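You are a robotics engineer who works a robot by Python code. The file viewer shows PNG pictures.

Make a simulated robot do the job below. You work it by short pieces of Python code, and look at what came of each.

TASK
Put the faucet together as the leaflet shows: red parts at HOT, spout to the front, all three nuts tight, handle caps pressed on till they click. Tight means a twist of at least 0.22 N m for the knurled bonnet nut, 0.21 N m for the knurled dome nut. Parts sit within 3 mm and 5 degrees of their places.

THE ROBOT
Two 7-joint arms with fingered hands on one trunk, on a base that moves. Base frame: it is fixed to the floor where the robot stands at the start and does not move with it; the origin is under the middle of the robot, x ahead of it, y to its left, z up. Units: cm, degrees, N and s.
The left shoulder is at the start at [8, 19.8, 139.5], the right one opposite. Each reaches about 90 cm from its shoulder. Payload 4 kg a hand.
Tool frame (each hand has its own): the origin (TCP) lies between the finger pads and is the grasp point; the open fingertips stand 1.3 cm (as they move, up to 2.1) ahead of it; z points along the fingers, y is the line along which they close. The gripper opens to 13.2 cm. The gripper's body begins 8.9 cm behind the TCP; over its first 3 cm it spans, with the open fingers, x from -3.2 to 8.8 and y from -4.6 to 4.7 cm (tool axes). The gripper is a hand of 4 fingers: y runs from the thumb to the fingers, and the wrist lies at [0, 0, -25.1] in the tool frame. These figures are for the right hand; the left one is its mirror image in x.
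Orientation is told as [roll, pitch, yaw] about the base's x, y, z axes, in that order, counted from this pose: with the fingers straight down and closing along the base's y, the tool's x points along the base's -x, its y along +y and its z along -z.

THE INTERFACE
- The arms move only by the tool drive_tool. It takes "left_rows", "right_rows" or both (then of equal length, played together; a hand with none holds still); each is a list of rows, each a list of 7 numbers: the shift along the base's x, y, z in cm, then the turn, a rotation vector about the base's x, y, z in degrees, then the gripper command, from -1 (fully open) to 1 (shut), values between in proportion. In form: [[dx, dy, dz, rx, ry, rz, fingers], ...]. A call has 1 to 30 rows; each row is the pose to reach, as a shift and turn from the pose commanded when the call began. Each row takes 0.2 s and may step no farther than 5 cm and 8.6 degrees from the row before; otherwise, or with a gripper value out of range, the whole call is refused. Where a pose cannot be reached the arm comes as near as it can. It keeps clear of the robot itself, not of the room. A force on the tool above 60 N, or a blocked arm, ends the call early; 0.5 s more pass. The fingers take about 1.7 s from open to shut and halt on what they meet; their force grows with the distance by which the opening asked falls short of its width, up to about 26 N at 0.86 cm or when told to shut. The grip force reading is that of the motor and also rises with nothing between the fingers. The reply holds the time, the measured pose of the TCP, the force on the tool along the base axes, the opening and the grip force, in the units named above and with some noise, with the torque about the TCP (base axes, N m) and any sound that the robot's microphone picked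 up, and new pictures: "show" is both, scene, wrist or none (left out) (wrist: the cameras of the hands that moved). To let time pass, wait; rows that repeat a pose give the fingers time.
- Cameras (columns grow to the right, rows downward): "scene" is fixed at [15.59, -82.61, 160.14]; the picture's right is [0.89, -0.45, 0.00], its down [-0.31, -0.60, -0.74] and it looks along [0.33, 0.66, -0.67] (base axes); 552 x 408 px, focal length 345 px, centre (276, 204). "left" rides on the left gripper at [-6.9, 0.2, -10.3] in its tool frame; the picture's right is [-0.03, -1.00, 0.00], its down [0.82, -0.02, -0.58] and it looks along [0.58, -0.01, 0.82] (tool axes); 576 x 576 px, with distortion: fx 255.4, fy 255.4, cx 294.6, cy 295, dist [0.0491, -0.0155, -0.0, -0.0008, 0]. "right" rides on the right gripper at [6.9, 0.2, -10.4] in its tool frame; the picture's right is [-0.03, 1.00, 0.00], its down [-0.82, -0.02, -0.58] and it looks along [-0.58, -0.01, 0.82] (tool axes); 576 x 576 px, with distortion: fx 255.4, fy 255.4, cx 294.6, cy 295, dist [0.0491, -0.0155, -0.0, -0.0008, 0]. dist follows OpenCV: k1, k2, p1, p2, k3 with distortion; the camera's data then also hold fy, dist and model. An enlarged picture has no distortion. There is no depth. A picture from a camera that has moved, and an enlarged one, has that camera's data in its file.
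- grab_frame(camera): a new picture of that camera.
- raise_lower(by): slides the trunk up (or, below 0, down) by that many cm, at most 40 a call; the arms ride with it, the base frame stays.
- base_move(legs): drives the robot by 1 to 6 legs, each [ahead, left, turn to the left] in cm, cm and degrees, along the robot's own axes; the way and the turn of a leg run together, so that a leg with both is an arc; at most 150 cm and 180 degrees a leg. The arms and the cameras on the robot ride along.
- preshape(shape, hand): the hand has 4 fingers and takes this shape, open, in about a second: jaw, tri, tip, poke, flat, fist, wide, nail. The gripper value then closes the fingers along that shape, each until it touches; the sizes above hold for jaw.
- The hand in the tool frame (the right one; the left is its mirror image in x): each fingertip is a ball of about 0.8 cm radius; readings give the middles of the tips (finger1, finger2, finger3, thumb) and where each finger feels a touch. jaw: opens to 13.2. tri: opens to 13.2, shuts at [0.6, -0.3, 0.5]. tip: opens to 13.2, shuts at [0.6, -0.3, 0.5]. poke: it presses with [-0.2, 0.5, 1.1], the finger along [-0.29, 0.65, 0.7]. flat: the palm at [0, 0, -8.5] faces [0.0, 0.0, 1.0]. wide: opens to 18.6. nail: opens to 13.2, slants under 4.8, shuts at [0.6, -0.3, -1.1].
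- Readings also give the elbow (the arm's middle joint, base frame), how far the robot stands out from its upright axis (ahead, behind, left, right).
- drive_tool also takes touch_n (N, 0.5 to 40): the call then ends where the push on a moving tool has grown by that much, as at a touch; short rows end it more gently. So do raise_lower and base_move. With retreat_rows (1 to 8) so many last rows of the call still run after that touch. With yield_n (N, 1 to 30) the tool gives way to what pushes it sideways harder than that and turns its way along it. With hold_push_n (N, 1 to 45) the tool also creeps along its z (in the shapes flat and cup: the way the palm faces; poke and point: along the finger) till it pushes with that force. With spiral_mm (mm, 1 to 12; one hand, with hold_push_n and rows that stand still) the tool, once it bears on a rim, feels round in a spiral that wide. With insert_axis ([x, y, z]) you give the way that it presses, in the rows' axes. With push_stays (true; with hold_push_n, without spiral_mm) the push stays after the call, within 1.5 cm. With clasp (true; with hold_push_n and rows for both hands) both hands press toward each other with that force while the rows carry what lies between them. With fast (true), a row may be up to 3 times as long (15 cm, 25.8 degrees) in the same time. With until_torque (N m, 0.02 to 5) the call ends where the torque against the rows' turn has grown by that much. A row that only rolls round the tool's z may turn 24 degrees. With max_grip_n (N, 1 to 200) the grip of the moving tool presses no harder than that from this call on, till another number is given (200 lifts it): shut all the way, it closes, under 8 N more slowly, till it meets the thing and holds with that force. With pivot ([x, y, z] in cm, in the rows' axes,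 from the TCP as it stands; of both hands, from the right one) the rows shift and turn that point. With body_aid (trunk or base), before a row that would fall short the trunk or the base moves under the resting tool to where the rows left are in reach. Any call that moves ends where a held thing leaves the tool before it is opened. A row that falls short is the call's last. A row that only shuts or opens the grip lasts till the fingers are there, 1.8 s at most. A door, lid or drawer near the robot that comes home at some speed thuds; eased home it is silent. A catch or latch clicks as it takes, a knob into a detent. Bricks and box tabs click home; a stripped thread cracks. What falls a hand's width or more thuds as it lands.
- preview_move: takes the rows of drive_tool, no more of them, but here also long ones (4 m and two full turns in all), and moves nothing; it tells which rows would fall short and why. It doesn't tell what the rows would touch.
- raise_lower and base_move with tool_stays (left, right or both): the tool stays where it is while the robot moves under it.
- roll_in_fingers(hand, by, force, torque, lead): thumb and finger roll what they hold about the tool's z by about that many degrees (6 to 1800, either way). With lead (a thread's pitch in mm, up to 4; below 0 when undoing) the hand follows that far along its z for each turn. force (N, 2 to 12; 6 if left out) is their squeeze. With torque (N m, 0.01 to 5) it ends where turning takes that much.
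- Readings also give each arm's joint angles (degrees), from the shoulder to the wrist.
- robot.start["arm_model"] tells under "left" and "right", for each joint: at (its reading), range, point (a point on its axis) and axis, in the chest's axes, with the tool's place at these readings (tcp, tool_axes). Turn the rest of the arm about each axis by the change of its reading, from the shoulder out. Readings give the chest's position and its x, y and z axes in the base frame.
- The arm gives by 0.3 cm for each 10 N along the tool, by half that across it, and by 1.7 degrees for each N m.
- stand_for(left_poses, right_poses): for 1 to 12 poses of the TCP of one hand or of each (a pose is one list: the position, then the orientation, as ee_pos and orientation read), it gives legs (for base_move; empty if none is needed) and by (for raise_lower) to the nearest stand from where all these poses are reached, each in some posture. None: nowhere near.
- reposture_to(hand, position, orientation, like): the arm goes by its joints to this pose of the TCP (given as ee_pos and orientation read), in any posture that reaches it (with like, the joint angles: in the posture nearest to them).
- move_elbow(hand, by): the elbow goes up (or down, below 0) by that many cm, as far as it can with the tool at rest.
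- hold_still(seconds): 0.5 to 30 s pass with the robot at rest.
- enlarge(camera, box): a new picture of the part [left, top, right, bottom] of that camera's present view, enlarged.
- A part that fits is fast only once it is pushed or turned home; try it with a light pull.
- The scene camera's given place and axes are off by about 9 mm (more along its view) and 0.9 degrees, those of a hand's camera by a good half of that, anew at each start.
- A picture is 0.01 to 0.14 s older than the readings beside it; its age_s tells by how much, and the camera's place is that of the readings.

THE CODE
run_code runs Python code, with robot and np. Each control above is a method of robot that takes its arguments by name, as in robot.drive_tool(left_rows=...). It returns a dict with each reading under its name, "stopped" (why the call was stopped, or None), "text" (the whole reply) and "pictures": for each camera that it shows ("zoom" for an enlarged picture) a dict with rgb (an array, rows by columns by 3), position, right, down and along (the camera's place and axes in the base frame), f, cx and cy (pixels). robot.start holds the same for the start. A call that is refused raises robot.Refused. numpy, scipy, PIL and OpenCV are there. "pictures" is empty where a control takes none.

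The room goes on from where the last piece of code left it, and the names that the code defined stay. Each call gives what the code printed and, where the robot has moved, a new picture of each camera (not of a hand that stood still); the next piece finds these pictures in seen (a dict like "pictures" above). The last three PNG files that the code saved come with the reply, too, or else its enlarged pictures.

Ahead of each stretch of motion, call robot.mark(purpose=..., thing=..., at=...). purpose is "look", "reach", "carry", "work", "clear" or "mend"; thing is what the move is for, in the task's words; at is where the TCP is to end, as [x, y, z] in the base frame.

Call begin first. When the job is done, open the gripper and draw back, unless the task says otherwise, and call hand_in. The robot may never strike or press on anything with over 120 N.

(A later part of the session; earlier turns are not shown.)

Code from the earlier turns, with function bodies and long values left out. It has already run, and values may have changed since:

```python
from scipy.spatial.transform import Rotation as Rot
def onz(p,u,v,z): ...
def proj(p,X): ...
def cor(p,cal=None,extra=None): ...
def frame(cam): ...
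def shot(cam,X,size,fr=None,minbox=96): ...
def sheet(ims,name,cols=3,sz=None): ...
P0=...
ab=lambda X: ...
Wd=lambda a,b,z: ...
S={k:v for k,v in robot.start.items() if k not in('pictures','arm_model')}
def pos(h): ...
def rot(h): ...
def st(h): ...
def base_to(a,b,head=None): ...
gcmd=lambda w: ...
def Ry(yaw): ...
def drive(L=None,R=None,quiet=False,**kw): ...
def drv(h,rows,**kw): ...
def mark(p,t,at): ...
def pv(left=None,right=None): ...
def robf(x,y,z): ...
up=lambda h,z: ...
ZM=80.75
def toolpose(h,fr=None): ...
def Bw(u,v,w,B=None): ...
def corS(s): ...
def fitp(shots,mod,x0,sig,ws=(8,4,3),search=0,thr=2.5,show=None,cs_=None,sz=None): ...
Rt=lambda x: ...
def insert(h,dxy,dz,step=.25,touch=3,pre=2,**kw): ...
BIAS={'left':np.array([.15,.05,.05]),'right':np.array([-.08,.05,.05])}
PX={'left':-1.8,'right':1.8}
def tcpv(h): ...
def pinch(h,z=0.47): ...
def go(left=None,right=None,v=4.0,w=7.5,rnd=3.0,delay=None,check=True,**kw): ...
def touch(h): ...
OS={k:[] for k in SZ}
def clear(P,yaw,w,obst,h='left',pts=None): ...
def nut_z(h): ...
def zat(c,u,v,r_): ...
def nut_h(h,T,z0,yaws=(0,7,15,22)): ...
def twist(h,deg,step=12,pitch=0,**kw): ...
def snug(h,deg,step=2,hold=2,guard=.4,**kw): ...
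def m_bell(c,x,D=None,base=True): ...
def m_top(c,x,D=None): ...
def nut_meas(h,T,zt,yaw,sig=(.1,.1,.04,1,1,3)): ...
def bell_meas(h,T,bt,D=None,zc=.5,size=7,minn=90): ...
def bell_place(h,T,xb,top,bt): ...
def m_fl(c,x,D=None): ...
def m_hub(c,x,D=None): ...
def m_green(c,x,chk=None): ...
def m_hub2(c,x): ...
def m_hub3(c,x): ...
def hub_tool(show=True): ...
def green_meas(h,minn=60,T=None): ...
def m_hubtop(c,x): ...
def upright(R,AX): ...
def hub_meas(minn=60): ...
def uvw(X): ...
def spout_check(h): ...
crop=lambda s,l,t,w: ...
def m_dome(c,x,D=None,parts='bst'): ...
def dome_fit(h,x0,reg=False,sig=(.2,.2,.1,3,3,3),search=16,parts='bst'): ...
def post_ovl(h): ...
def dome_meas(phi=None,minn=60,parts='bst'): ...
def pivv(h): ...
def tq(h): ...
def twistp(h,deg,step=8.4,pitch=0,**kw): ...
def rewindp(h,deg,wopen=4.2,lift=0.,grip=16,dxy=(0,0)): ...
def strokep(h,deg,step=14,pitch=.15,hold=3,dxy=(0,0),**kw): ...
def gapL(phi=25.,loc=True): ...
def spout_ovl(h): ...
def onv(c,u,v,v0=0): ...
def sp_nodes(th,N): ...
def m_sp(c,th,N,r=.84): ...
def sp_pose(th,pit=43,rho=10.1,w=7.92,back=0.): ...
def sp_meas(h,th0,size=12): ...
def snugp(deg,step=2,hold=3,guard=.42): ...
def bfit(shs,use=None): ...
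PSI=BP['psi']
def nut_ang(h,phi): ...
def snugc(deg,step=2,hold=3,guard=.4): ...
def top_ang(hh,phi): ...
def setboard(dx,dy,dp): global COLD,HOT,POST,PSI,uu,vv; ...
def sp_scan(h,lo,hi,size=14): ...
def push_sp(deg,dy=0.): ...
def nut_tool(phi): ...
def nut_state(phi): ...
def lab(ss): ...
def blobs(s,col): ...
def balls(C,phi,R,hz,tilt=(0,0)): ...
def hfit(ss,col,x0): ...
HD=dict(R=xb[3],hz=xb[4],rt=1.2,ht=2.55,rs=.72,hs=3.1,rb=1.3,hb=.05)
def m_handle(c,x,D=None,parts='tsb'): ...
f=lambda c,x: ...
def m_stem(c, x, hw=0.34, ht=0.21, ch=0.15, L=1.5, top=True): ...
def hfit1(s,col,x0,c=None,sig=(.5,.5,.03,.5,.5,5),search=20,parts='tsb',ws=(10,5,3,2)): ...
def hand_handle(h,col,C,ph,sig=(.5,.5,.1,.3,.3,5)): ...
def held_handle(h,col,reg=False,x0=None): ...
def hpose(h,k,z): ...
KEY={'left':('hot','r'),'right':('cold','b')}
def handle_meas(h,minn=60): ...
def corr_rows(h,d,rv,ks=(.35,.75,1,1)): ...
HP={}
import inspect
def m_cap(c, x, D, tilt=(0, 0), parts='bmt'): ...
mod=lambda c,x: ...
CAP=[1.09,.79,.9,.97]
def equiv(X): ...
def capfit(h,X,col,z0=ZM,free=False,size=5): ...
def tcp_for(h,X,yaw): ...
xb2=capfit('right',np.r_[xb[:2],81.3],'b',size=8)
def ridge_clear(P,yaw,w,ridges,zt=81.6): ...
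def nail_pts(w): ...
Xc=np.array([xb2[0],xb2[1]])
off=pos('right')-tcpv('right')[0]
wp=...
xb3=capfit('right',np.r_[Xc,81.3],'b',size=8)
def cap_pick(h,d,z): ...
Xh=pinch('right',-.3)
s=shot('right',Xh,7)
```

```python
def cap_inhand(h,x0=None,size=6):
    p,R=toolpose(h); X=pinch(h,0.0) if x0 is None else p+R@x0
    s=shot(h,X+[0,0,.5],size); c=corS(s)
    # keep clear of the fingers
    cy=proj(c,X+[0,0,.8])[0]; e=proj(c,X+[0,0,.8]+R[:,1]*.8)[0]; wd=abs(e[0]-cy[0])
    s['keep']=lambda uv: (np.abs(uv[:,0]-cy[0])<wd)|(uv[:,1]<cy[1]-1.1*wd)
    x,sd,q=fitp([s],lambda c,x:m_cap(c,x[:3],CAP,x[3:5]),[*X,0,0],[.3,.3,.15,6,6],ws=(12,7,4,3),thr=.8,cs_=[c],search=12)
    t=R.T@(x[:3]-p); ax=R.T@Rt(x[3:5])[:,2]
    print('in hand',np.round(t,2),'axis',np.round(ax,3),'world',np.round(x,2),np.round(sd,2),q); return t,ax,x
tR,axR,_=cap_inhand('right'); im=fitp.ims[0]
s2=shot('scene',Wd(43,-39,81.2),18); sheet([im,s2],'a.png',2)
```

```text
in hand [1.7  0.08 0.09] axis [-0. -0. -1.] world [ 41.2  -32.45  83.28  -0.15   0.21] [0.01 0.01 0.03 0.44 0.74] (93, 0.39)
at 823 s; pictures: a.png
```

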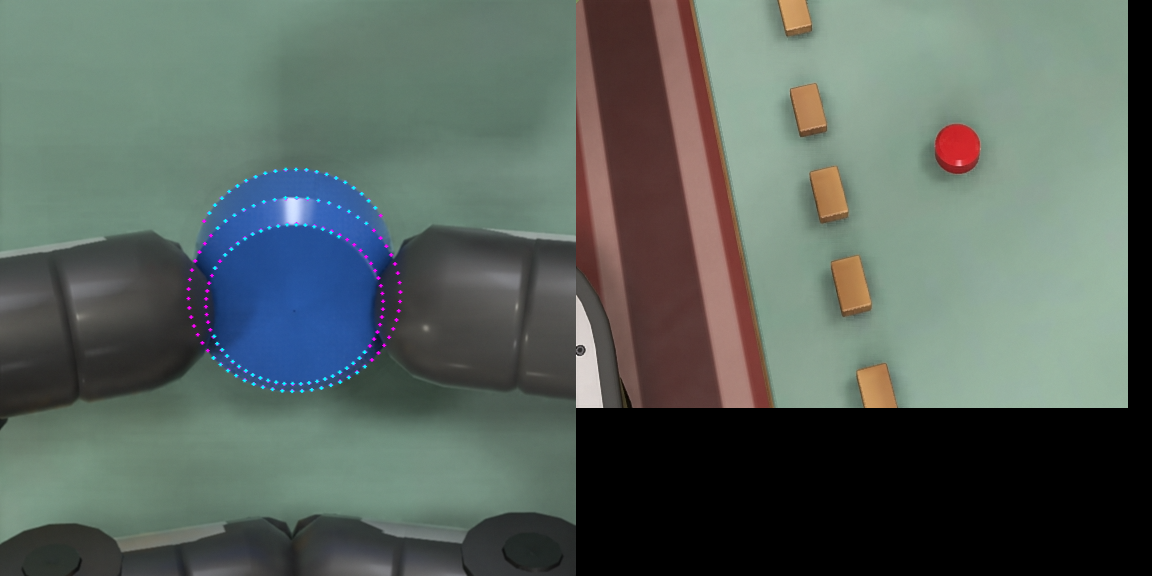

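```python
c2=corS(s2)
Q=[np.round(ab(onz(c2,u-576,v,81.55))[:2],2) for u,v in ((790,87),(816,84),(827,127),(801,131),(809,169),(836,166),(848,213),(820,217),(831,260),(859,256),(871,307),(843,311))]; print(Q, ab(onz(c2,958-576,143,81.72)))
RID2=[(41.3,42.7,-34.9,-32.2),(41.3,42.75,-39.4,-36.7),(41.3,42.75,-44,-41.2)]
for yaw in range(-20,130,10):
    T=tcp_for('left',[*P0['rcap'][:2],80.7],yaw); print(yaw,[ridge_clear(T,yaw,w,RID2) for w in (3.9,2.2,0)])
```

```text
[array([ 41.36, -32.25]), array([ 42.65, -32.4 ]), array([ 42.66, -34.77]), array([ 41.38, -34.67]), array([ 41.33, -36.67]), array([ 42.62, -36.83]), array([ 42.63, -39.23]), array([ 41.31, -39.1 ]), array([ 41.34, -41.21]), array([ 42.63, -41.34]), array([ 42.59, -43.73]), array([ 41.33, -43.6 ])] [ 48.59 -37.19  81.72]
-20 [[1.93, 1.33, 1.2], [1.86, 1.31, 1.35], [1.92, 1.41, 1.74]]
-10 [[1.42, 1.91, 1.75], [1.48, 1.56, 1.8], [1.64, 1.49, 1.94]]
0 [[0.9, 1.23, 2.29], [1.08, 1.18, 2.21], [1.47, 1.28, 2.25]]
10 [[0.5, 0.72, 2.95], [0.85, 0.83, 2.63], [1.59, 1.05, 2.48]]
20 [[0.51, 0.29, 3.39], [1.14, 0.53, 2.94], [1.94, 0.94, 2.6]]
30 [[1.15, 0.11, 2.67], [1.76, 0.43, 2.44], [2.49, 0.94, 2.41]]
40 [[1.59, 0.1, 2.07], [2.18, 0.44, 2.07], [2.85, 1.05, 2.16]]
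50 [[1.26, 0.17, 1.56], [1.94, 0.53, 1.65], [2.68, 1.27, 1.86]]
60 [[1.32, 0.31, 1.02], [1.97, 0.8, 1.23], [2.7, 1.63, 1.79]]
70 [[1.74, 0.76, 0.65], [2.26, 1.43, 1.18], [2.9, 2.17, 1.95]]
80 [[2.38, 0.73, 0.89], [2.74, 1.41, 1.57], [3.25, 2.18, 2.35]]
90 [[3.13, 0.79, 1.48], [3.3, 1.47, 2.14], [3.68, 2.23, 2.86]]
100 [[3.86, 0.97, 1.74], [3.92, 1.62, 2.36], [4.14, 2.36, 3.05]]
110 [[4.51, 1.37, 1.55], [4.53, 1.89, 2.22], [4.6, 2.57, 2.94]]
120 [[5.03, 2.0, 1.74], [5.01, 2.34, 2.35], [5.03, 2.87, 3.03]]
at 823 s; pictures: none, as the robot has not moved
```

```python
yL=0
def tcp_rep(h,X,yaw):
    # reported TCP pose that puts the camera-side pinch over X (true world)
    return np.array(X)-Ry(yaw)@np.array([PX[h],0,0])
T=tcp_rep('left',[38.56,-47.85,82.4],yL)
wl=[(T+[1,4,7],5,gcmd(4.5)),(T+[0,0,2.5],yL,gcmd(3.6)),(T,yL,gcmd(3.6))]
wr=[(pos('right')+[0,-3,6],75,1),(robf(44,-27,94),100,1)]
print(pv(wl,wr))
mark('reach','red handle cap',np.r_[T[:2],80.7])
go(left=wl,right=wr,v=3.2,delay={'left':1})
touch('right')
xr=capfit('left',P0['rcap'],'r',size=8); print(pinch('left',0),S['left_fingertips']); ims=fitp.ims
tR,axR,_=cap_inhand('right'); sheet(ims+fitp.ims,'a.png',2)
```

```text
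every row is in reach
left t 827.4 pos [ 36.72 -48.04  82.3 ] ab [ 46.85 -38.22] ori [0.3, -0.3, 0.1] F [-0.3, 0.0, -0.4] T [-0.04, 0.01, 0.0] open 3.52 grip 0.1
right t 827.4 pos [ 35.47 -66.15  93.86] ab [ 49.83 -56.13] ori [0.1, 0.1, 99.8] F [0.1, 0.4, 0.0] T [0.01, -0.01, 0.0] open 0.6 grip 7.9
right touch [[1.87, 1.09, -0.8], None, None, [1.8, -1.0, -0.81]]
cap [ 38.58 -47.75  80.75   0.    -0.  ] [0.   0.   0.   0.05 0.05] (145, 0.35)
[ 38.37 -47.96  82.3 ] [[-1.81, 2.55, -1.07], [1.85, 2.63, -1.06], [1.78, -2.63, -1.09], [-1.76, -2.61, -1.09]]
in hand [1.74 0.07 0.21] axis [-0.01  0.01 -1.  ] world [ 35.77 -67.82  93.68  -0.59  -0.57] [0.01 0.01 0.03 0.41 0.65] (99, 0.25)
at 827 s; pictures: scene, right, left, a.png
```

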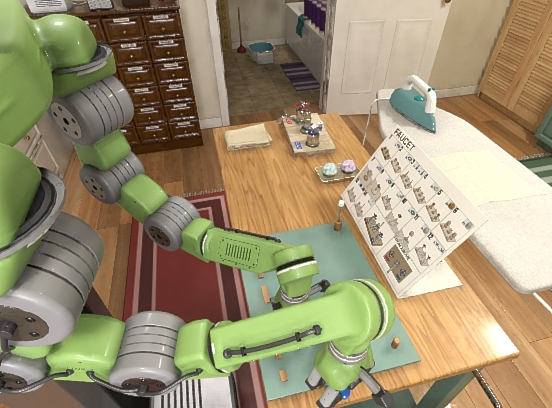

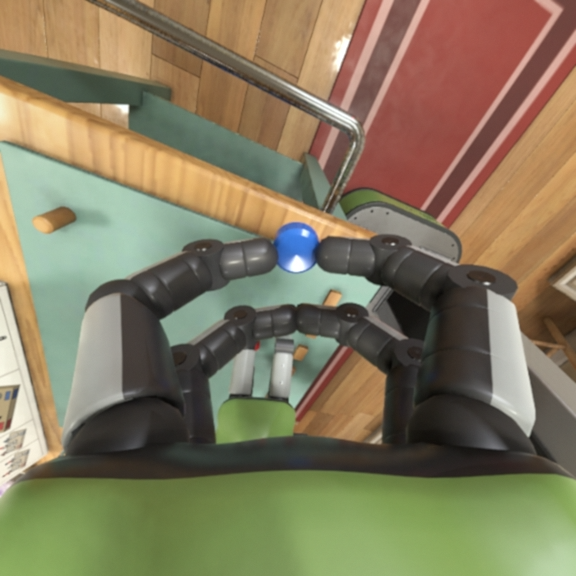

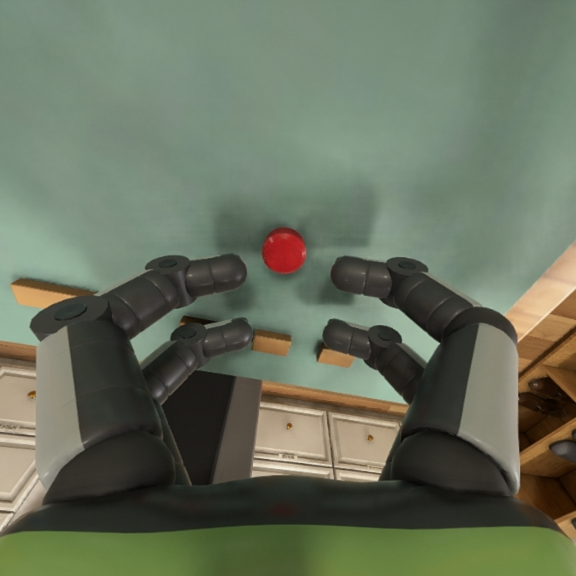

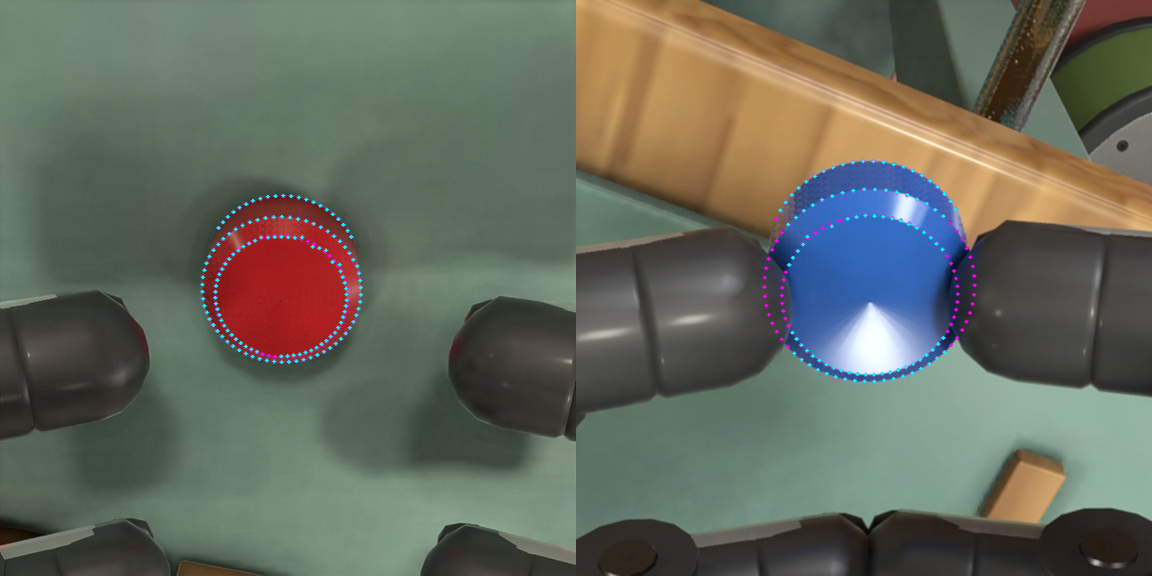

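```python
print(S['right_fingertips'])
fr=frame('right'); c=cor(fr)
import cv2
def undist_px(fr,u,v): return u,v
print([np.round(ab(onz(c,u,v,ZM))[:2],1) for u,v in ((5,143),(100,178),(200,214),(378,283))],'table edge',[np.round(ab(onz(c,u,v,ZM-.2))[:2],1) for u,v in ((100,118),(250,180))], 'peg',np.round(ab(onz(c,68,215,ZM)),1))
Xs=Wd(60,-50,80.75); T=tcp_rep('right',np.r_[Xs[:2],81.6],114)
print(pv(None,[(T+[0,0,4],112,1),(T,114,1)]))
HL=pos('left')+np.r_[nail_pts(3.6),[[-6.9,0,-10.3,2.5],[0,0,-13,5],[0,0,-20,5]]][:,:3]@rot('left').T; rl=np.r_[nail_pts(3.6)[:,3],2.5,5,5]
HR=T+np.r_[nail_pts(1.7),[[6.9,0,-10.3,2.5],[0,0,-13,5],[0,0,-20,5]]][:,:3]@Ry(114).T
print('hand gap',(np.linalg.norm(HL[:,None]-HR[None],axis=2)-rl[:,None]-rl[None]).min().round(1), clear(T-[0,0,1],114,1.7,{'peg':(Wd(68.5,-47.2,0),.8,86)},'right',pts=nail_pts))
```

```text
[[1.75, 1.67, -1.05], [-1.76, 0.48, -0.97], [-1.74, -0.58, -1.12], [1.91, -1.46, -1.05]]
[array([ 72.8, -51.8]), array([ 66.1, -51.8]), array([ 57.8, -51.9]), array([ 38. , -51.5])] table edge [array([ 66. , -56.3]), array([ 54.2, -56.4])] peg [ 68.8 -47.2  80.8]
every row is in reach
hand gap 5.1 {'peg': 2.16}
at 827 s; pictures: scene
```

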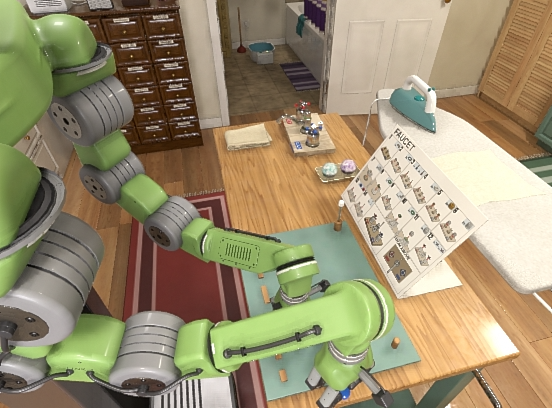

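```python
Xs=Wd(60.5,-48.3,80.75); T=tcp_rep('right',np.r_[Xs[:2],81.5],114)
HR=T+np.r_[nail_pts(3.6),[[6.9,0,-10.3,2.5],[0,0,-13,5],[0,0,-20,5]]][:,:3]@Ry(114).T
gap=(np.linalg.norm(HL[:,None]-HR[None],axis=2)-rl[:,None]-rl[None]).min(); pg=clear(T-[0,0,1],114,3.6,{'peg':(Wd(68.6,-47.2,0),.8,86)},'right',pts=nail_pts); print(gap,pg)
assert gap>2.5 and pg['peg']>1.2
mark('mend','blue handle cap',np.r_[T[:2],80.6])
go(right=[(T+[0,0,4.5],112,1),(T,114,1)],v=3.5); touch('right'); print(S['right_fingertips'])
tR,axR,_=cap_inhand('right',tR); sheet(fitp.ims,'a.png',1)
```

```text
3.9810016623550677 {'peg': 2.17}
right t 829.5 pos [ 46.81 -59.45  81.69] ab [ 59.31 -46.98] ori [0.0, 0.0, 114.0] F [0.8, 0.0, -0.3] T [0.01, 0.02, 0.02] open 0.59 grip 7.7
right touch [[1.99, 1.1, -0.67], None, None, [1.81, -1.0, -0.68]]
[[1.75, 1.67, -1.05], [-1.76, 0.48, -0.97], [-1.74, -0.58, -1.12], [1.91, -1.46, -1.05]]
in hand [1.72 0.09 0.26] axis [-0.  0. -1.] world [ 47.39 -60.96  81.53  -0.12  -0.11] [0.01 0.01 0.03 0.46 0.62] (97, 0.3)
at 829 s; pictures: scene, right, a.png
```

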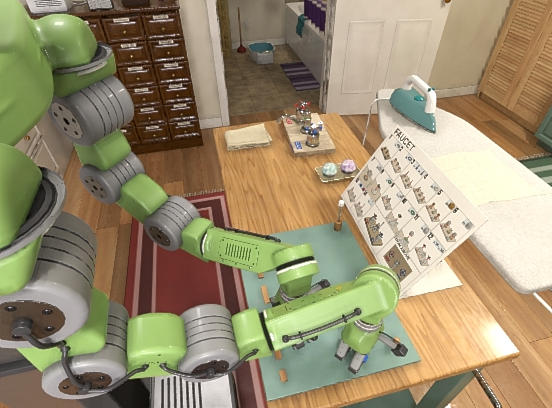

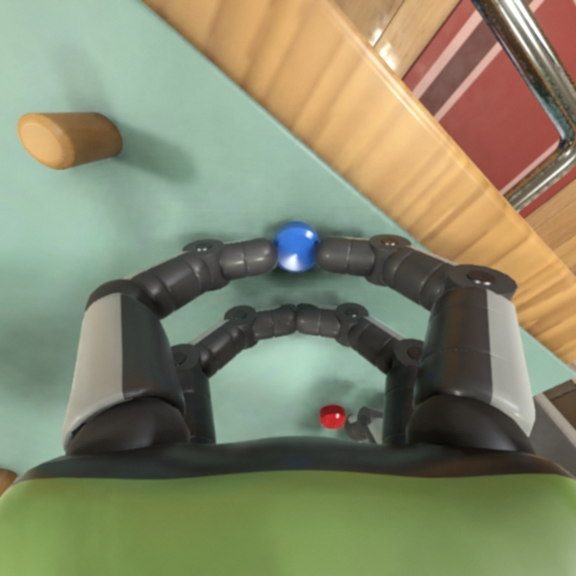

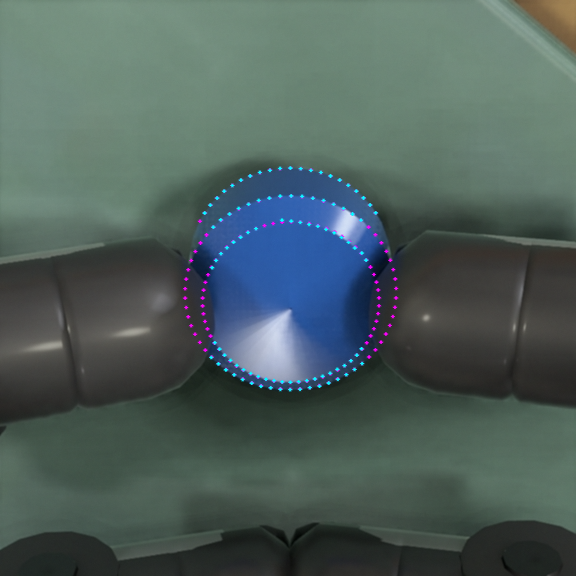

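```python
r=insert('right',[0,0],.8,step=.3,touch=2.0,pre=0)
drv('right',[[0,0,0,0,0,0,gcmd(3.0)]]*2); touch('right')
r=insert('right',[0,0],.7,step=.2,touch=2.5,pre=0); touch('right')
xb4=capfit('right',np.r_[47.39,-60.96,81.3],'b',size=7); print(pinch('right',0)); sheet(fitp.ims,'a.png',1)
```

```text
STOPPED: stopped in row 3 (right hand): the force on the tool changed by as much as was asked; the commanded pose now lies on the row's line, as far along as the tool got
right t 830.9 pos [ 46.92 -59.45  81.18] ab [ 59.42 -46.96] ori [-0.1, 0.0, 114.0] F [0.9, -0.7, 1.5] T [-0.03, 0.02, 0.01] open 0.59 grip 7.9
right t 832.4 pos [ 46.97 -59.49  81.14] ab [ 59.48 -46.99] ori [-0.1, 0.0, 114.0] F [0.5, 0.4, -0.1] T [0.02, 0.0, 0.01] open 3.03 grip 0.0
right touch None
STOPPED: stopped in row 4 (right hand): the force on the tool changed by as much as was asked; the commanded pose now lies on the row's line, as far along as the tool got
right t 833.9 pos [ 46.84 -59.54  80.5 ] ab [ 59.36 -47.06] ori [-0.1, 0.0, 114.0] F [0.6, 0.5, 1.4] T [0.02, 0.02, -0.01] open 3.03 grip 0.0
right touch [[1.9, 1.85, -0.36], [-1.84, 1.82, -0.31], [-1.79, -1.81, -0.35], None]
cap [ 47.56 -61.01  80.75  -0.01  -0.  ] [0.   0.   0.   0.05 0.05] (148, 0.71)
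[ 47.55 -61.03  80.39]
at 834 s; pictures: scene, right, a.png
```

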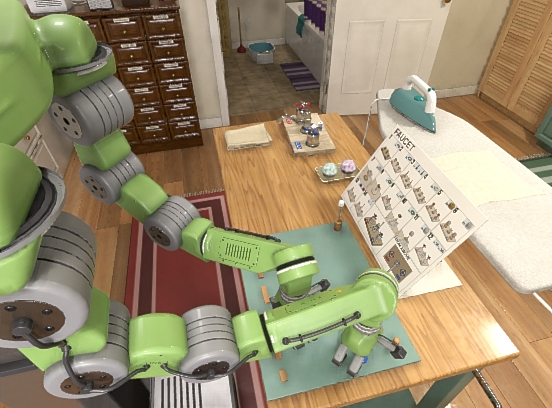

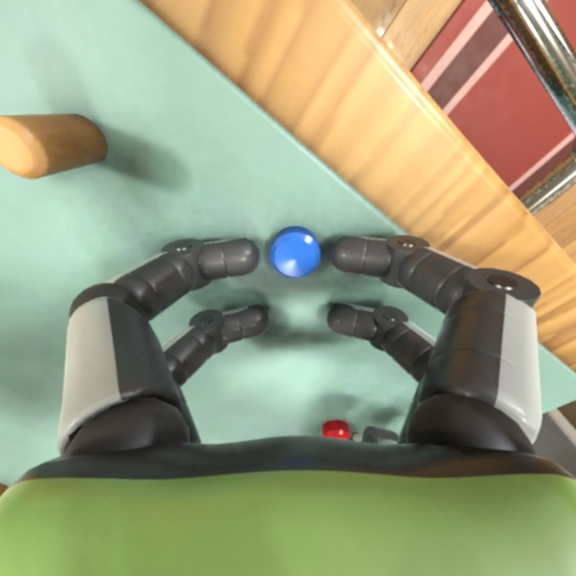

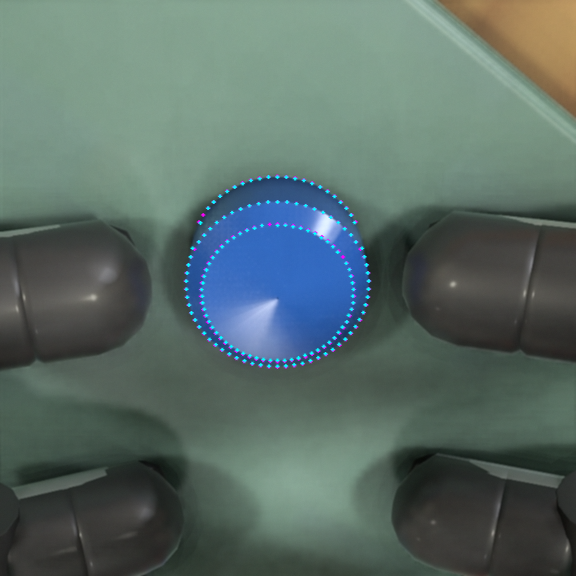

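```python
mark('reach','red handle cap',np.r_[pos('left')[:2]+[.2,.2],80.55])
r=insert('left',[.19,.19],2.1,step=.3,touch=2.5,pre=1); touch('left')
xr=capfit('left',P0['rcap'],'r',size=7); print(pinch('left',0)); sheet(fitp.ims,'a.png',1)
```

```text
STOPPED: stopped in row 9 (left hand): the force on the tool changed by as much as was asked; the commanded pose now lies on the row's line, as far along as the tool got
left t 836.5 pos [ 36.79 -47.73  80.42] ab [ 46.85 -37.9 ] ori [0.3, -0.3, 0.1] F [0.5, 0.7, 1.3] T [-0.04, 0.06, 0.0] open 3.55 grip 0.2
left touch [None, [2.18, 2.26, -0.25], [2.16, -2.1, -0.29], None]
cap [ 38.67 -47.69  80.75   0.     0.  ] [0.   0.   0.   0.05 0.05] (144, 0.44)
[ 38.65 -47.66  80.56]
at 836 s; pictures: scene, left, a.png
```

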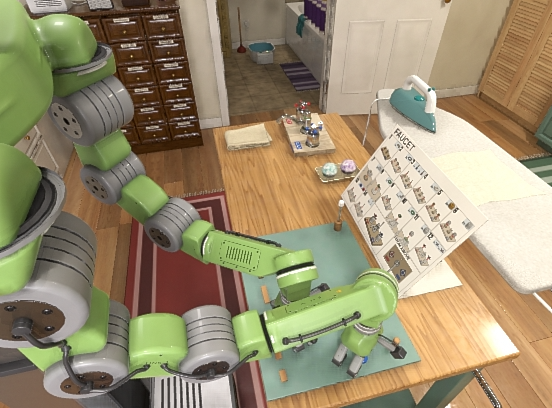

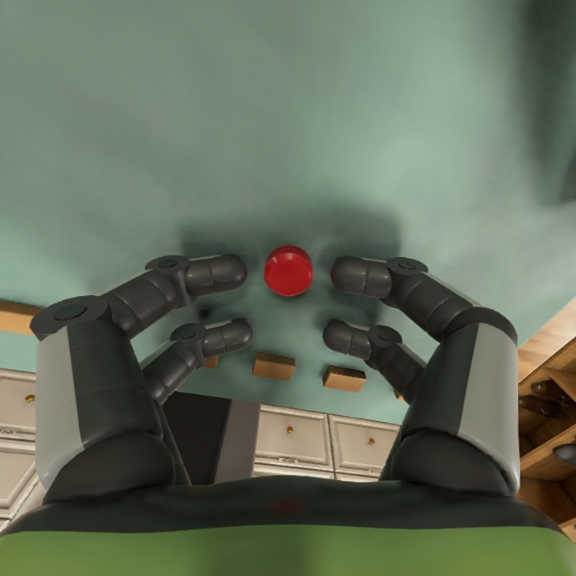

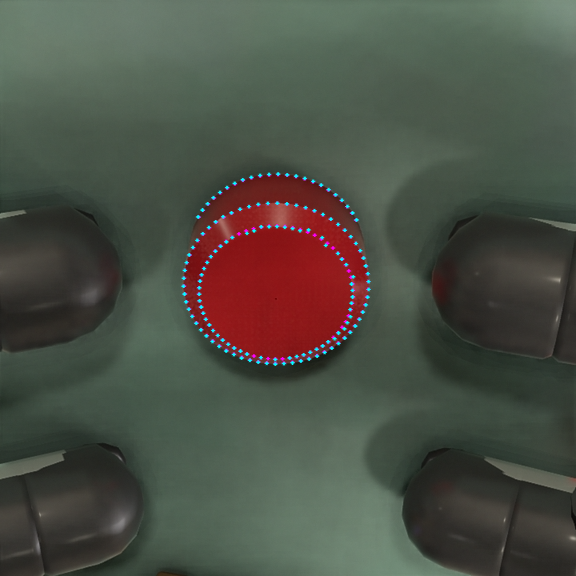

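```python
rows=[[0,0,0,0,0,0,1]]*3
drive(rows,rows,hold_push_n=3,max_grip_n=6); touch('left'); touch('right')
mark('carry','handle caps',up('left',83))
rows=[[0,0,z,0,0,0,1] for z in(.4,1.0,1.8,2.6)]
drive(rows,rows); touch('left'); touch('right'); print(S['left_fingertips'],S['right_fingertips'])
tL,axL,_=cap_inhand('left',np.array([-1.65,.05,-.2])); ims=fitp.ims
tR,axR,_=cap_inhand('right',np.array([1.72,.07,-.25])); sheet(ims+fitp.ims,'a.png',2)
```

```text
left t 838.6 pos [ 36.83 -47.88  80.45] ab [ 46.92 -38.04] ori [0.2, -0.4, 0.0] F [0.9, -0.4, 2.2] T [-0.01, -0.02, 0.0] open 0.96 grip 6.3
right t 838.6 pos [ 46.81 -59.49  80.39] ab [ 59.32 -47.02] ori [-0.1, 0.1, 114.0] F [-0.1, 0.0, 2.6] T [-0.07, -0.03, 0.0] open 0.95 grip 6.7
left touch [[-1.9, 1.03, -1.0], None, None, [-1.81, -1.18, -0.9]]
right touch [[1.82, 1.09, -1.0], None, None, [1.77, -1.17, -0.92]]
left t 840.0 pos [ 37.   -47.76  82.88] ab [ 47.06 -37.89] ori [0.1, -0.3, 0.0] F [0.5, -0.9, -0.1] T [0.01, -0.01, 0.01] open 0.82 grip 6.6
right t 840.0 pos [ 46.89 -59.52  82.95] ab [ 59.41 -47.03] ori [-0.1, 0.0, 114.0] F [1.2, 0.2, -0.9] T [0.0, -0.01, -0.01] open 0.93 grip 6.2
left touch [[-1.95, 0.9, -1.08], None, None, [-1.85, -1.15, -1.05]]
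right touch [[1.79, 1.0, -1.08], None, None, [1.8, -1.06, -1.1]]
[[-1.84, 1.61, -1.14], [1.82, 0.57, -1.17], [1.81, -0.6, -1.2], [-1.83, -1.68, -1.09]] [[1.82, 1.59, -1.09], [-1.8, 0.6, -1.18], [-1.85, -0.61, -1.14], [1.93, -1.72, -1.13]]
in hand [-1.72 -0.01 -0.19] axis [ 0. -0. -1.] world [ 38.57 -47.73  83.11   0.13  -0.35] [0.02 0.01 0.03 0.64 0.4 ] (94, 0.32)
in hand [ 1.65  0.05 -0.25] axis [-0.   -0.03 -1.  ] world [ 47.62 -60.94  83.21  -0.8    1.19] [0.01 0.01 0.03 0.46 0.66] (96, 0.36)
at 840 s; pictures: scene, right, left, a.png
```

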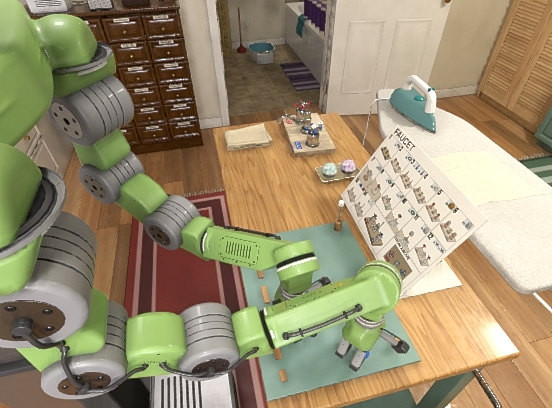

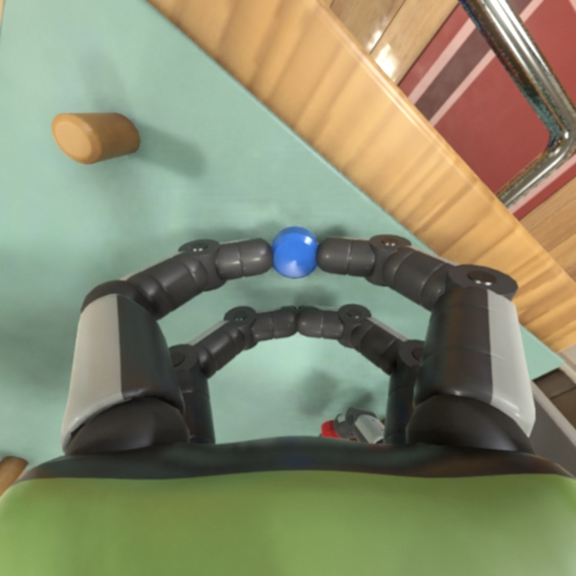

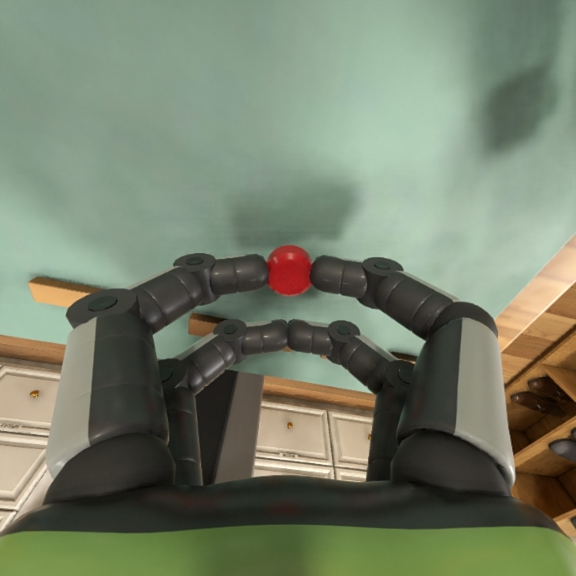

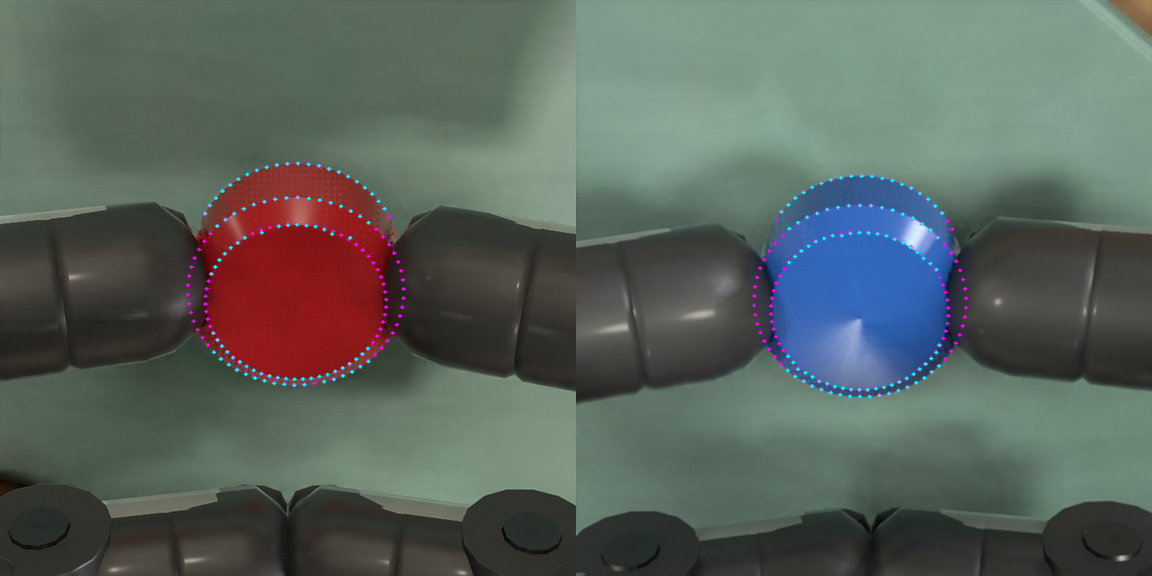

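```python
Lc,Rc=robf(52,12,96.0),robf(52,-12,96.0)
mark('carry','handle caps',Lc)
go(left=[(pos('left')+[1,3,5],5,1),(Lc,26,1)],right=[(pos('right')+[0,1,6],114,1),(Rc,113,1)],v=3.5); touch('left'); touch('right')
tL,axL,_=cap_inhand('left',tL); ims=fitp.ims
tR,axR,_=cap_inhand('right',tR); sheet(ims+fitp.ims,'a.png',2)
```

```text
left t 843.2 pos [ 52.27 -30.26  96.08] ab [ 57.86 -17.32] ori [0.2, 0.0, 26.0] F [0.5, 0.4, 0.8] T [0.01, 0.03, 0.0] open 0.82 grip 6.4
right t 843.2 pos [ 46.65 -53.58  95.84] ab [ 57.8  -41.31] ori [0.2, 0.0, 113.2] F [1.0, -0.1, 0.7] T [0.0, 0.05, -0.02] open 0.87 grip 6.1
left touch [[-1.93, 0.96, -1.05], None, None, [-1.79, -1.15, -1.09]]
right touch [[1.75, 1.08, -1.12], None, None, [1.83, -1.08, -1.12]]
in hand [-1.71 -0.01 -0.19] axis [-0.  0. -1.] world [ 53.78 -29.4   96.38   0.04   0.08] [0.02 0.01 0.03 0.59 0.47] (85, 0.26)
in hand [ 1.65  0.01 -0.22] axis [-0.   -0.02 -1.  ] world [ 47.29 -54.9   96.16  -0.83   1.39] [0.01 0.01 0.02 0.46 0.63] (98, 0.28)
at 843 s; pictures: scene, right, left, a.png
```

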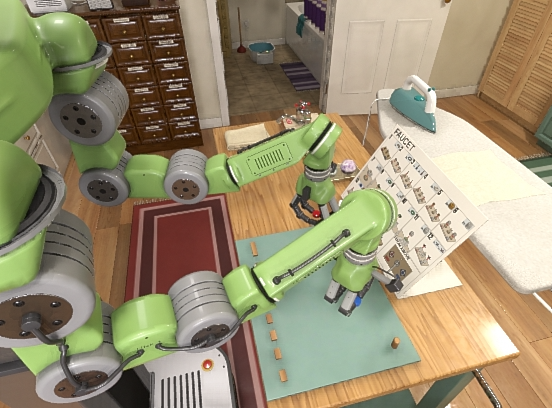

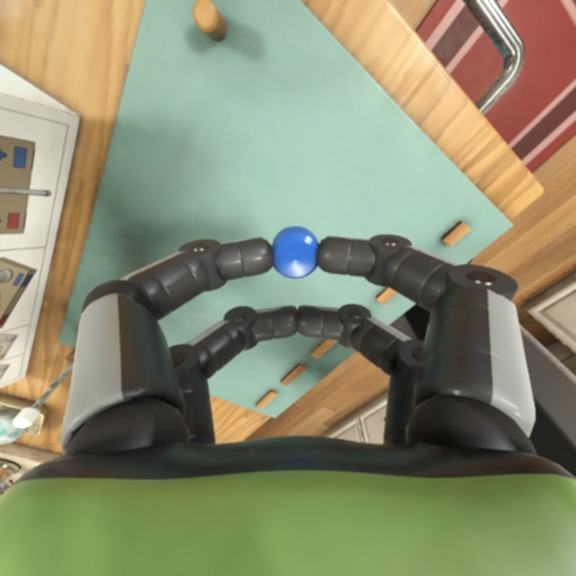

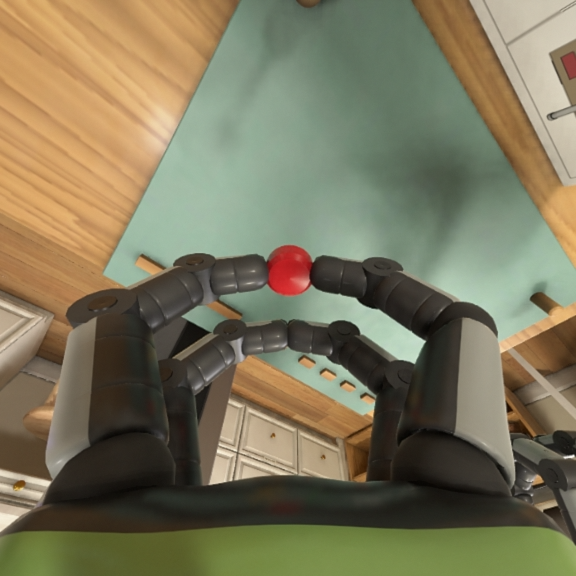

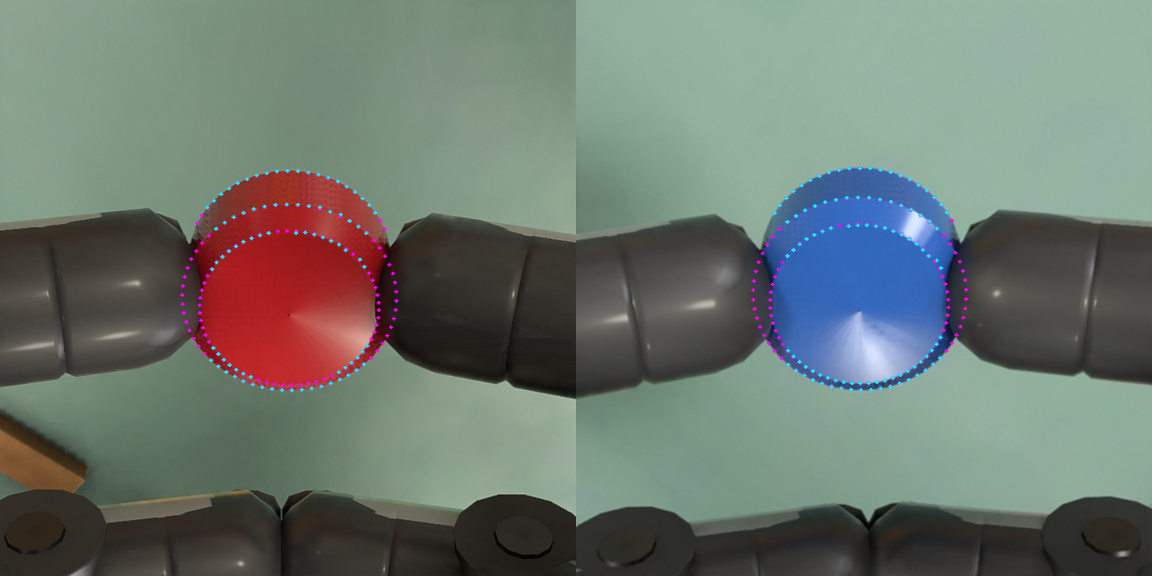

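```python
s=shot('right',np.array([65.5,-24.7,88]),14)
if s is not None: OS['rod'].append(s)
mark('carry','handle caps',Bw(-0.05,10.07,9.2))
base_to(12,47.3); st('left'); st('right'); touch('left'); touch('right')
tL,axL,_=cap_inhand('left',tL); ims=fitp.ims
tR,axR,_=cap_inhand('right',tR); sheet(ims+fitp.ims+[s],'a.png',3,450)
```

```text
base [12.77 46.03] -14.7 chest [23.76, 41.55, 129.97]
left t 847.7 pos [76.9  40.63 96.17] ab [65.39 57.35] ori [0.3, -0.1, 25.0] F [-0.2, -0.5, -0.5] T [0.02, 0.0, 0.0] open 0.82 grip 6.0
right t 847.7 pos [71.   17.24 95.87] ab [65.07 33.22] ori [0.1, -0.1, 112.2] F [0.2, -0.2, 0.1] T [0.02, -0.02, 0.01] open 0.88 grip 5.8
left touch [[-1.9, 0.96, -1.08], None, None, [-1.86, -1.06, -1.03]]
right touch [[1.83, 1.06, -1.1], None, None, [1.79, -1.07, -1.08]]
in hand [-1.71 -0.01 -0.19] axis [ 0.    0.01 -1.  ] world [78.45 41.33 96.36 -0.36 -0.31] [0.02 0.01 0.03 0.61 0.53] (87, 0.31)
in hand [ 1.66 -0.01 -0.24] axis [-0.01 -0.04 -1.  ] world [71.57 15.88 96.12 -1.29  2.18] [0.01 0.01 0.03 0.42 0.65] (96, 0.27)
at 848 s; pictures: scene, right, left, a.png
```

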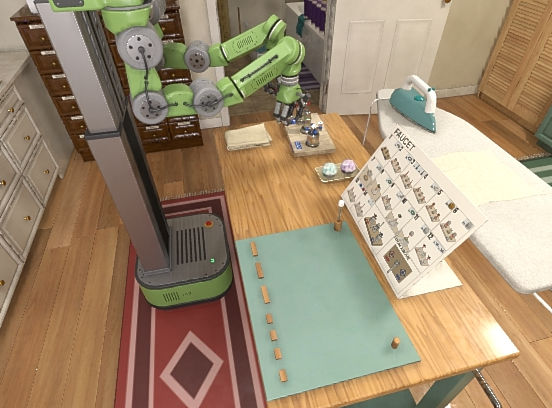

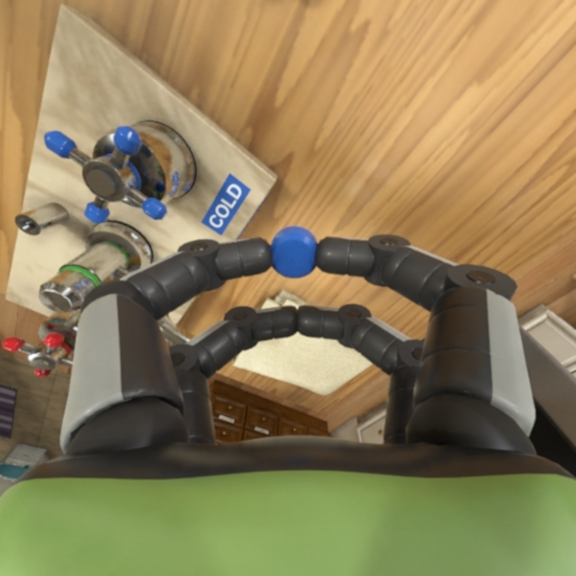

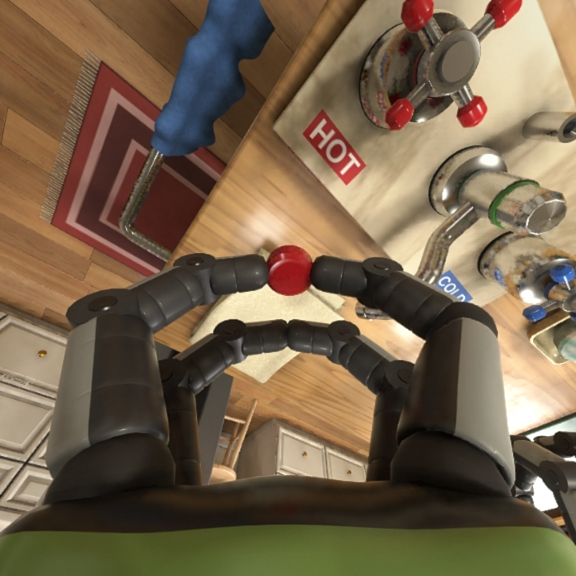

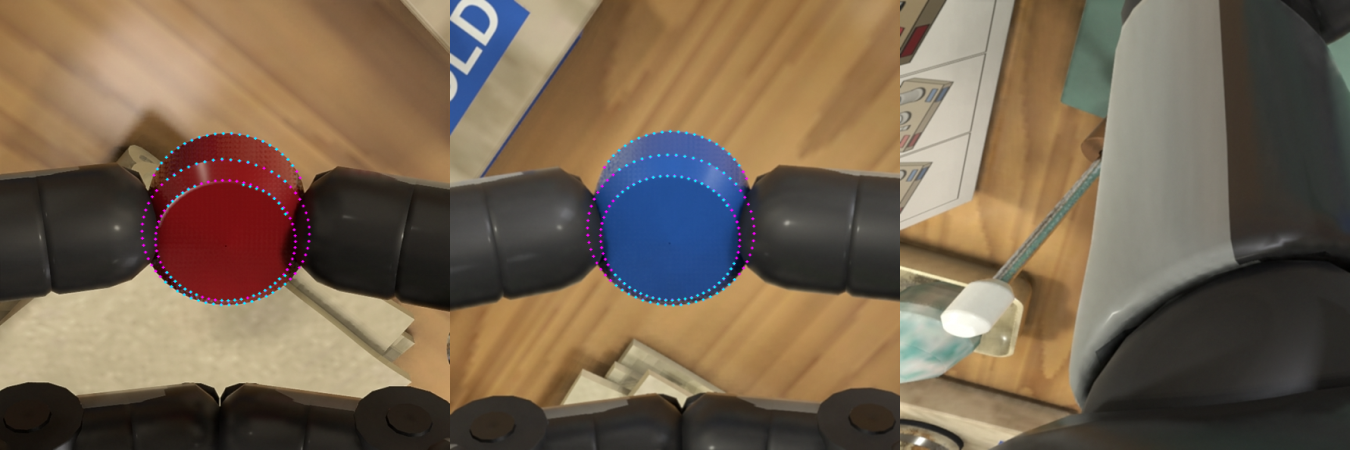

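```python
print(HP, HD)
STUD={'left':Bw(-0.05,10.07,8.20),'right':Bw(0.06,-10.05,8.23)}
ims=[]; HX={}
for h in ('left','right'):
    X=STUD[h]; s=shot(h,X-[0,0,1],10); c=corS(s)
    x=hfit1(s,KEY[h][1],[X[0],X[1],X[2]-HD['hs'],0,0,PSI],c,sig=(.5,.5,.05,.5,.5,5)); ims.append(hfit1.im); HX[h]=x; print(np.round(X,2),np.round(uvw(x[:3]+[0,0,HD['hs']]),2))
sheet(ims,'a.png',2)
```

```text
{'hot': array([-0.02, 10.09,  6.11,  0.35, -0.97, -0.16]), 'cold': array([  0.1 , -10.08,   6.14,  -1.15,  -0.63,  -3.04])} {'R': 2.75, 'hz': 1.1, 'rt': np.float64(1.1506448726187655), 'ht': np.float64(1.686352935001512), 'rs': np.float64(0.7231425169541299), 'hs': np.float64(2.0921949620096116), 'rb': np.float64(1.2486527795170246), 'hb': 0.03}
handle [ 88.76  37.6   88.45  -0.27   0.34 -17.22] knobs 4 edges 99 0.89
[88.75 37.71 90.54] [-0.01  9.96  8.2 ]
handle [ 82.66  18.43  88.5    0.04  -0.01 -20.18] knobs 4 edges 103 0.87
[82.8  18.49 90.57] [ -0.06 -10.15   8.25]
at 848 s; pictures: a.png
```

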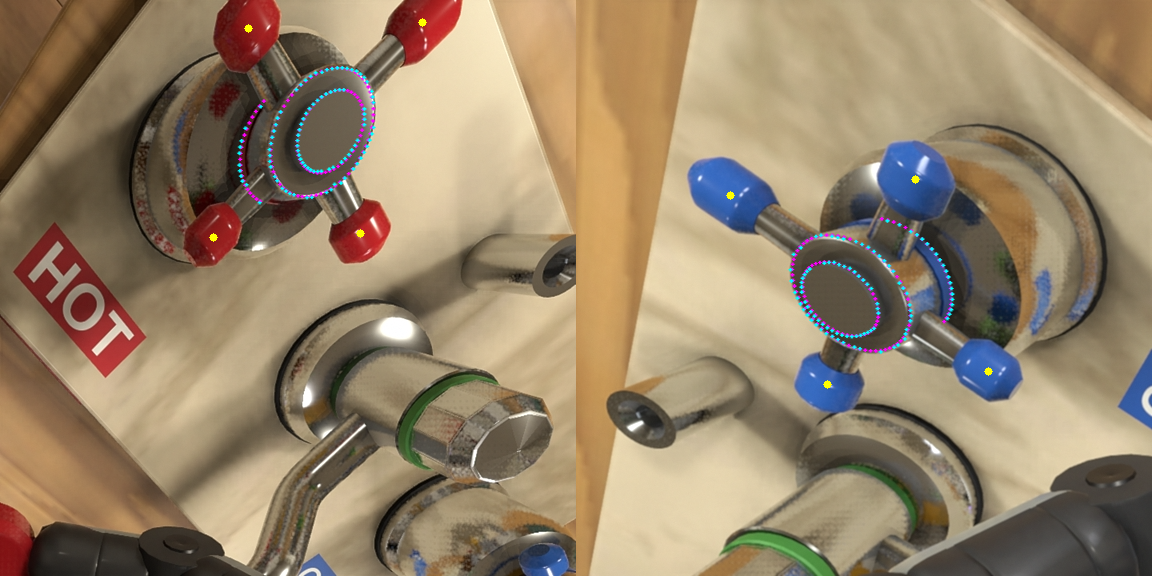

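```python
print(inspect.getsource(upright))
TT={'left':tL,'right':tR}; AX={'left':np.array([0,0,-1.]),'right':np.array([-.005,-.03,-1.])}; YAW={'left':27.3,'right':114}
def cap_target(h,X,dz):
    Rg=upright(Ry(YAW[h]),AX[h]/np.linalg.norm(AX[h])); p,R=toolpose(h)
    return np.r_[X[:2],X[2]+dz]-Rg@TT[h]+(pos(h)-p)*[1,1,1],Rg
for h in ('left','right'): STUD[h]=.5*(STUD[h]+HX[h][:3]+[0,0,HD['hs']])
PL,RL=cap_target('left',STUD['left'],.7); PR,RR=cap_target('right',STUD['right'],.7); print(PL,PR, RL@AX['left'], RR@AX['right'])
wl=[(PL+[0,0,3],RL,1),(PL,RL,1)]; wr=[(PR+[0,0,3],RR,1),(PR,RR,1)]
print(pv(wl,wr))
```

```text
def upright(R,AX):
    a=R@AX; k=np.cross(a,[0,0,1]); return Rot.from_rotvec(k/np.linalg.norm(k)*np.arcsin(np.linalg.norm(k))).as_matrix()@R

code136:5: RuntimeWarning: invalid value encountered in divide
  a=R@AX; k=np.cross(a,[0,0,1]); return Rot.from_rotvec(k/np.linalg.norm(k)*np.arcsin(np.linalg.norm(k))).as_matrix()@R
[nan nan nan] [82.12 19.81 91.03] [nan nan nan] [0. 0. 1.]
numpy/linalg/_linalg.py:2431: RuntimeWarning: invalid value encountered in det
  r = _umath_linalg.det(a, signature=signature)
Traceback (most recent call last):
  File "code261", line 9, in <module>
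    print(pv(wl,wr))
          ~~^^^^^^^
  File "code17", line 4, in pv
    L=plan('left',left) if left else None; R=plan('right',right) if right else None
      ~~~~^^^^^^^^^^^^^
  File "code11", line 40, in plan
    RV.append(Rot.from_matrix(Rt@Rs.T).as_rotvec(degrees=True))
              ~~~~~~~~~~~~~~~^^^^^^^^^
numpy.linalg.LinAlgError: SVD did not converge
at 848 s; pictures: none, as the robot has not moved
```

```python
def upright(R,AX):
    a=R@AX; k=np.cross(a,[0,0,1]); n=np.linalg.norm(k)
    return R if n<1e-9 else Rot.from_rotvec(k/n*np.arcsin(n)).as_matrix()@R
PL,RL=cap_target('left',STUD['left'],.7); PR,RR=cap_target('right',STUD['right'],.7); print(PL,PR)
assert np.isfinite(PL).all() and abs(PL[2]-91.05)<.3
wl=[(PL+[0,0,3],RL,1),(PL,RL,1)]; wr=[(PR+[0,0,3],RR,1),(PR,RR,1)]
mark('carry','handle caps',PL-[0,0,1])
go(left=wl,right=wr,v=2.8); touch('left'); touch('right')
def cap_over(h):
    t,ax,xc=cap_inhand(h,TT[h]); TT[h]=t; im1=fitp.ims[0]
    X=STUD[h]; s=shot(h,X-[0,0,.6],8.5); c=corS(s)
    # hide what the cap and fingers cover
    cc=proj(c,xc[:3])[0]; rr=np.linalg.norm(proj(c,xc[:3]+rot(h)[:,1]*1.15)[0]-cc)
    s['keep']=lambda uv: (np.linalg.norm(uv-cc,axis=1)>rr+4)&(uv[:,1]<cc[1]-.45*rr)
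    x=hfit1(s,KEY[h][1],[X[0],X[1],X[2]-HD['hs'],0,0,HX[h][5]],c,sig=(.5,.5,.05,.5,.5,3),search=8)
    top=x[:3]+Rt(x[3:5])[:,2]*HD['hs']; print(h,'stud',np.round(top,2),'cap',np.round(xc[:3],2),'d',np.round(top-xc[:3],2)); return top,xc,[im1,hfit1.im]
oL=cap_over('left'); oR=cap_over('right'); sheet(oL[2]+oR[2],'a.png',2)
```

```text
[87.23 36.89 91.05] [82.12 19.81 91.03]
left t 849.8 pos [87.26 37.07 90.89] ab [76.29 56.28] ori [0.0, 0.1, 27.4] F [0.0, 0.6, 0.1] T [0.01, 0.02, -0.03] open 0.82 grip 5.8
right t 849.8 pos [82.09 19.98 90.95] ab [75.22 38.46] ori [-1.6, -0.1, 113.7] F [0.1, 0.0, 0.4] T [0.02, -0.03, -0.02] open 0.85 grip 6.1
left touch [[-1.89, 0.96, -1.14], None, None, [-1.7, -1.16, -1.11]]
right touch [[1.84, 1.0, -1.15], None, None, [1.8, -1.11, -0.96]]
in hand [-1.75  0.01 -0.19] axis [ 0.01  0.01 -1.  ] world [88.85 37.84 91.25 -0.16 -0.38] [0.02 0.01 0.03 0.6  0.5 ] (87, 0.28)
handle [ 88.79  37.68  88.46   0.05   0.17 -17.88] knobs 2 edges 33 0.66
left stud [88.8  37.68 90.55] cap [88.85 37.84 91.25] d [-0.05 -0.16 -0.69]
in hand [ 1.68  0.02 -0.22] axis [-0.01 -0.03 -1.  ] world [82.81 18.64 91.23 -0.54 -0.43] [0.01 0.01 0.03 0.43 0.6 ] (99, 0.25)
handle [ 82.75  18.51  88.48   0.12   0.1  -20.46] knobs 2 edges 37 0.35
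right stud [82.76 18.5  90.57] cap [82.81 18.64 91.23] d [-0.05 -0.14 -0.66]
at 850 s; pictures: scene, right, left, a.png
```

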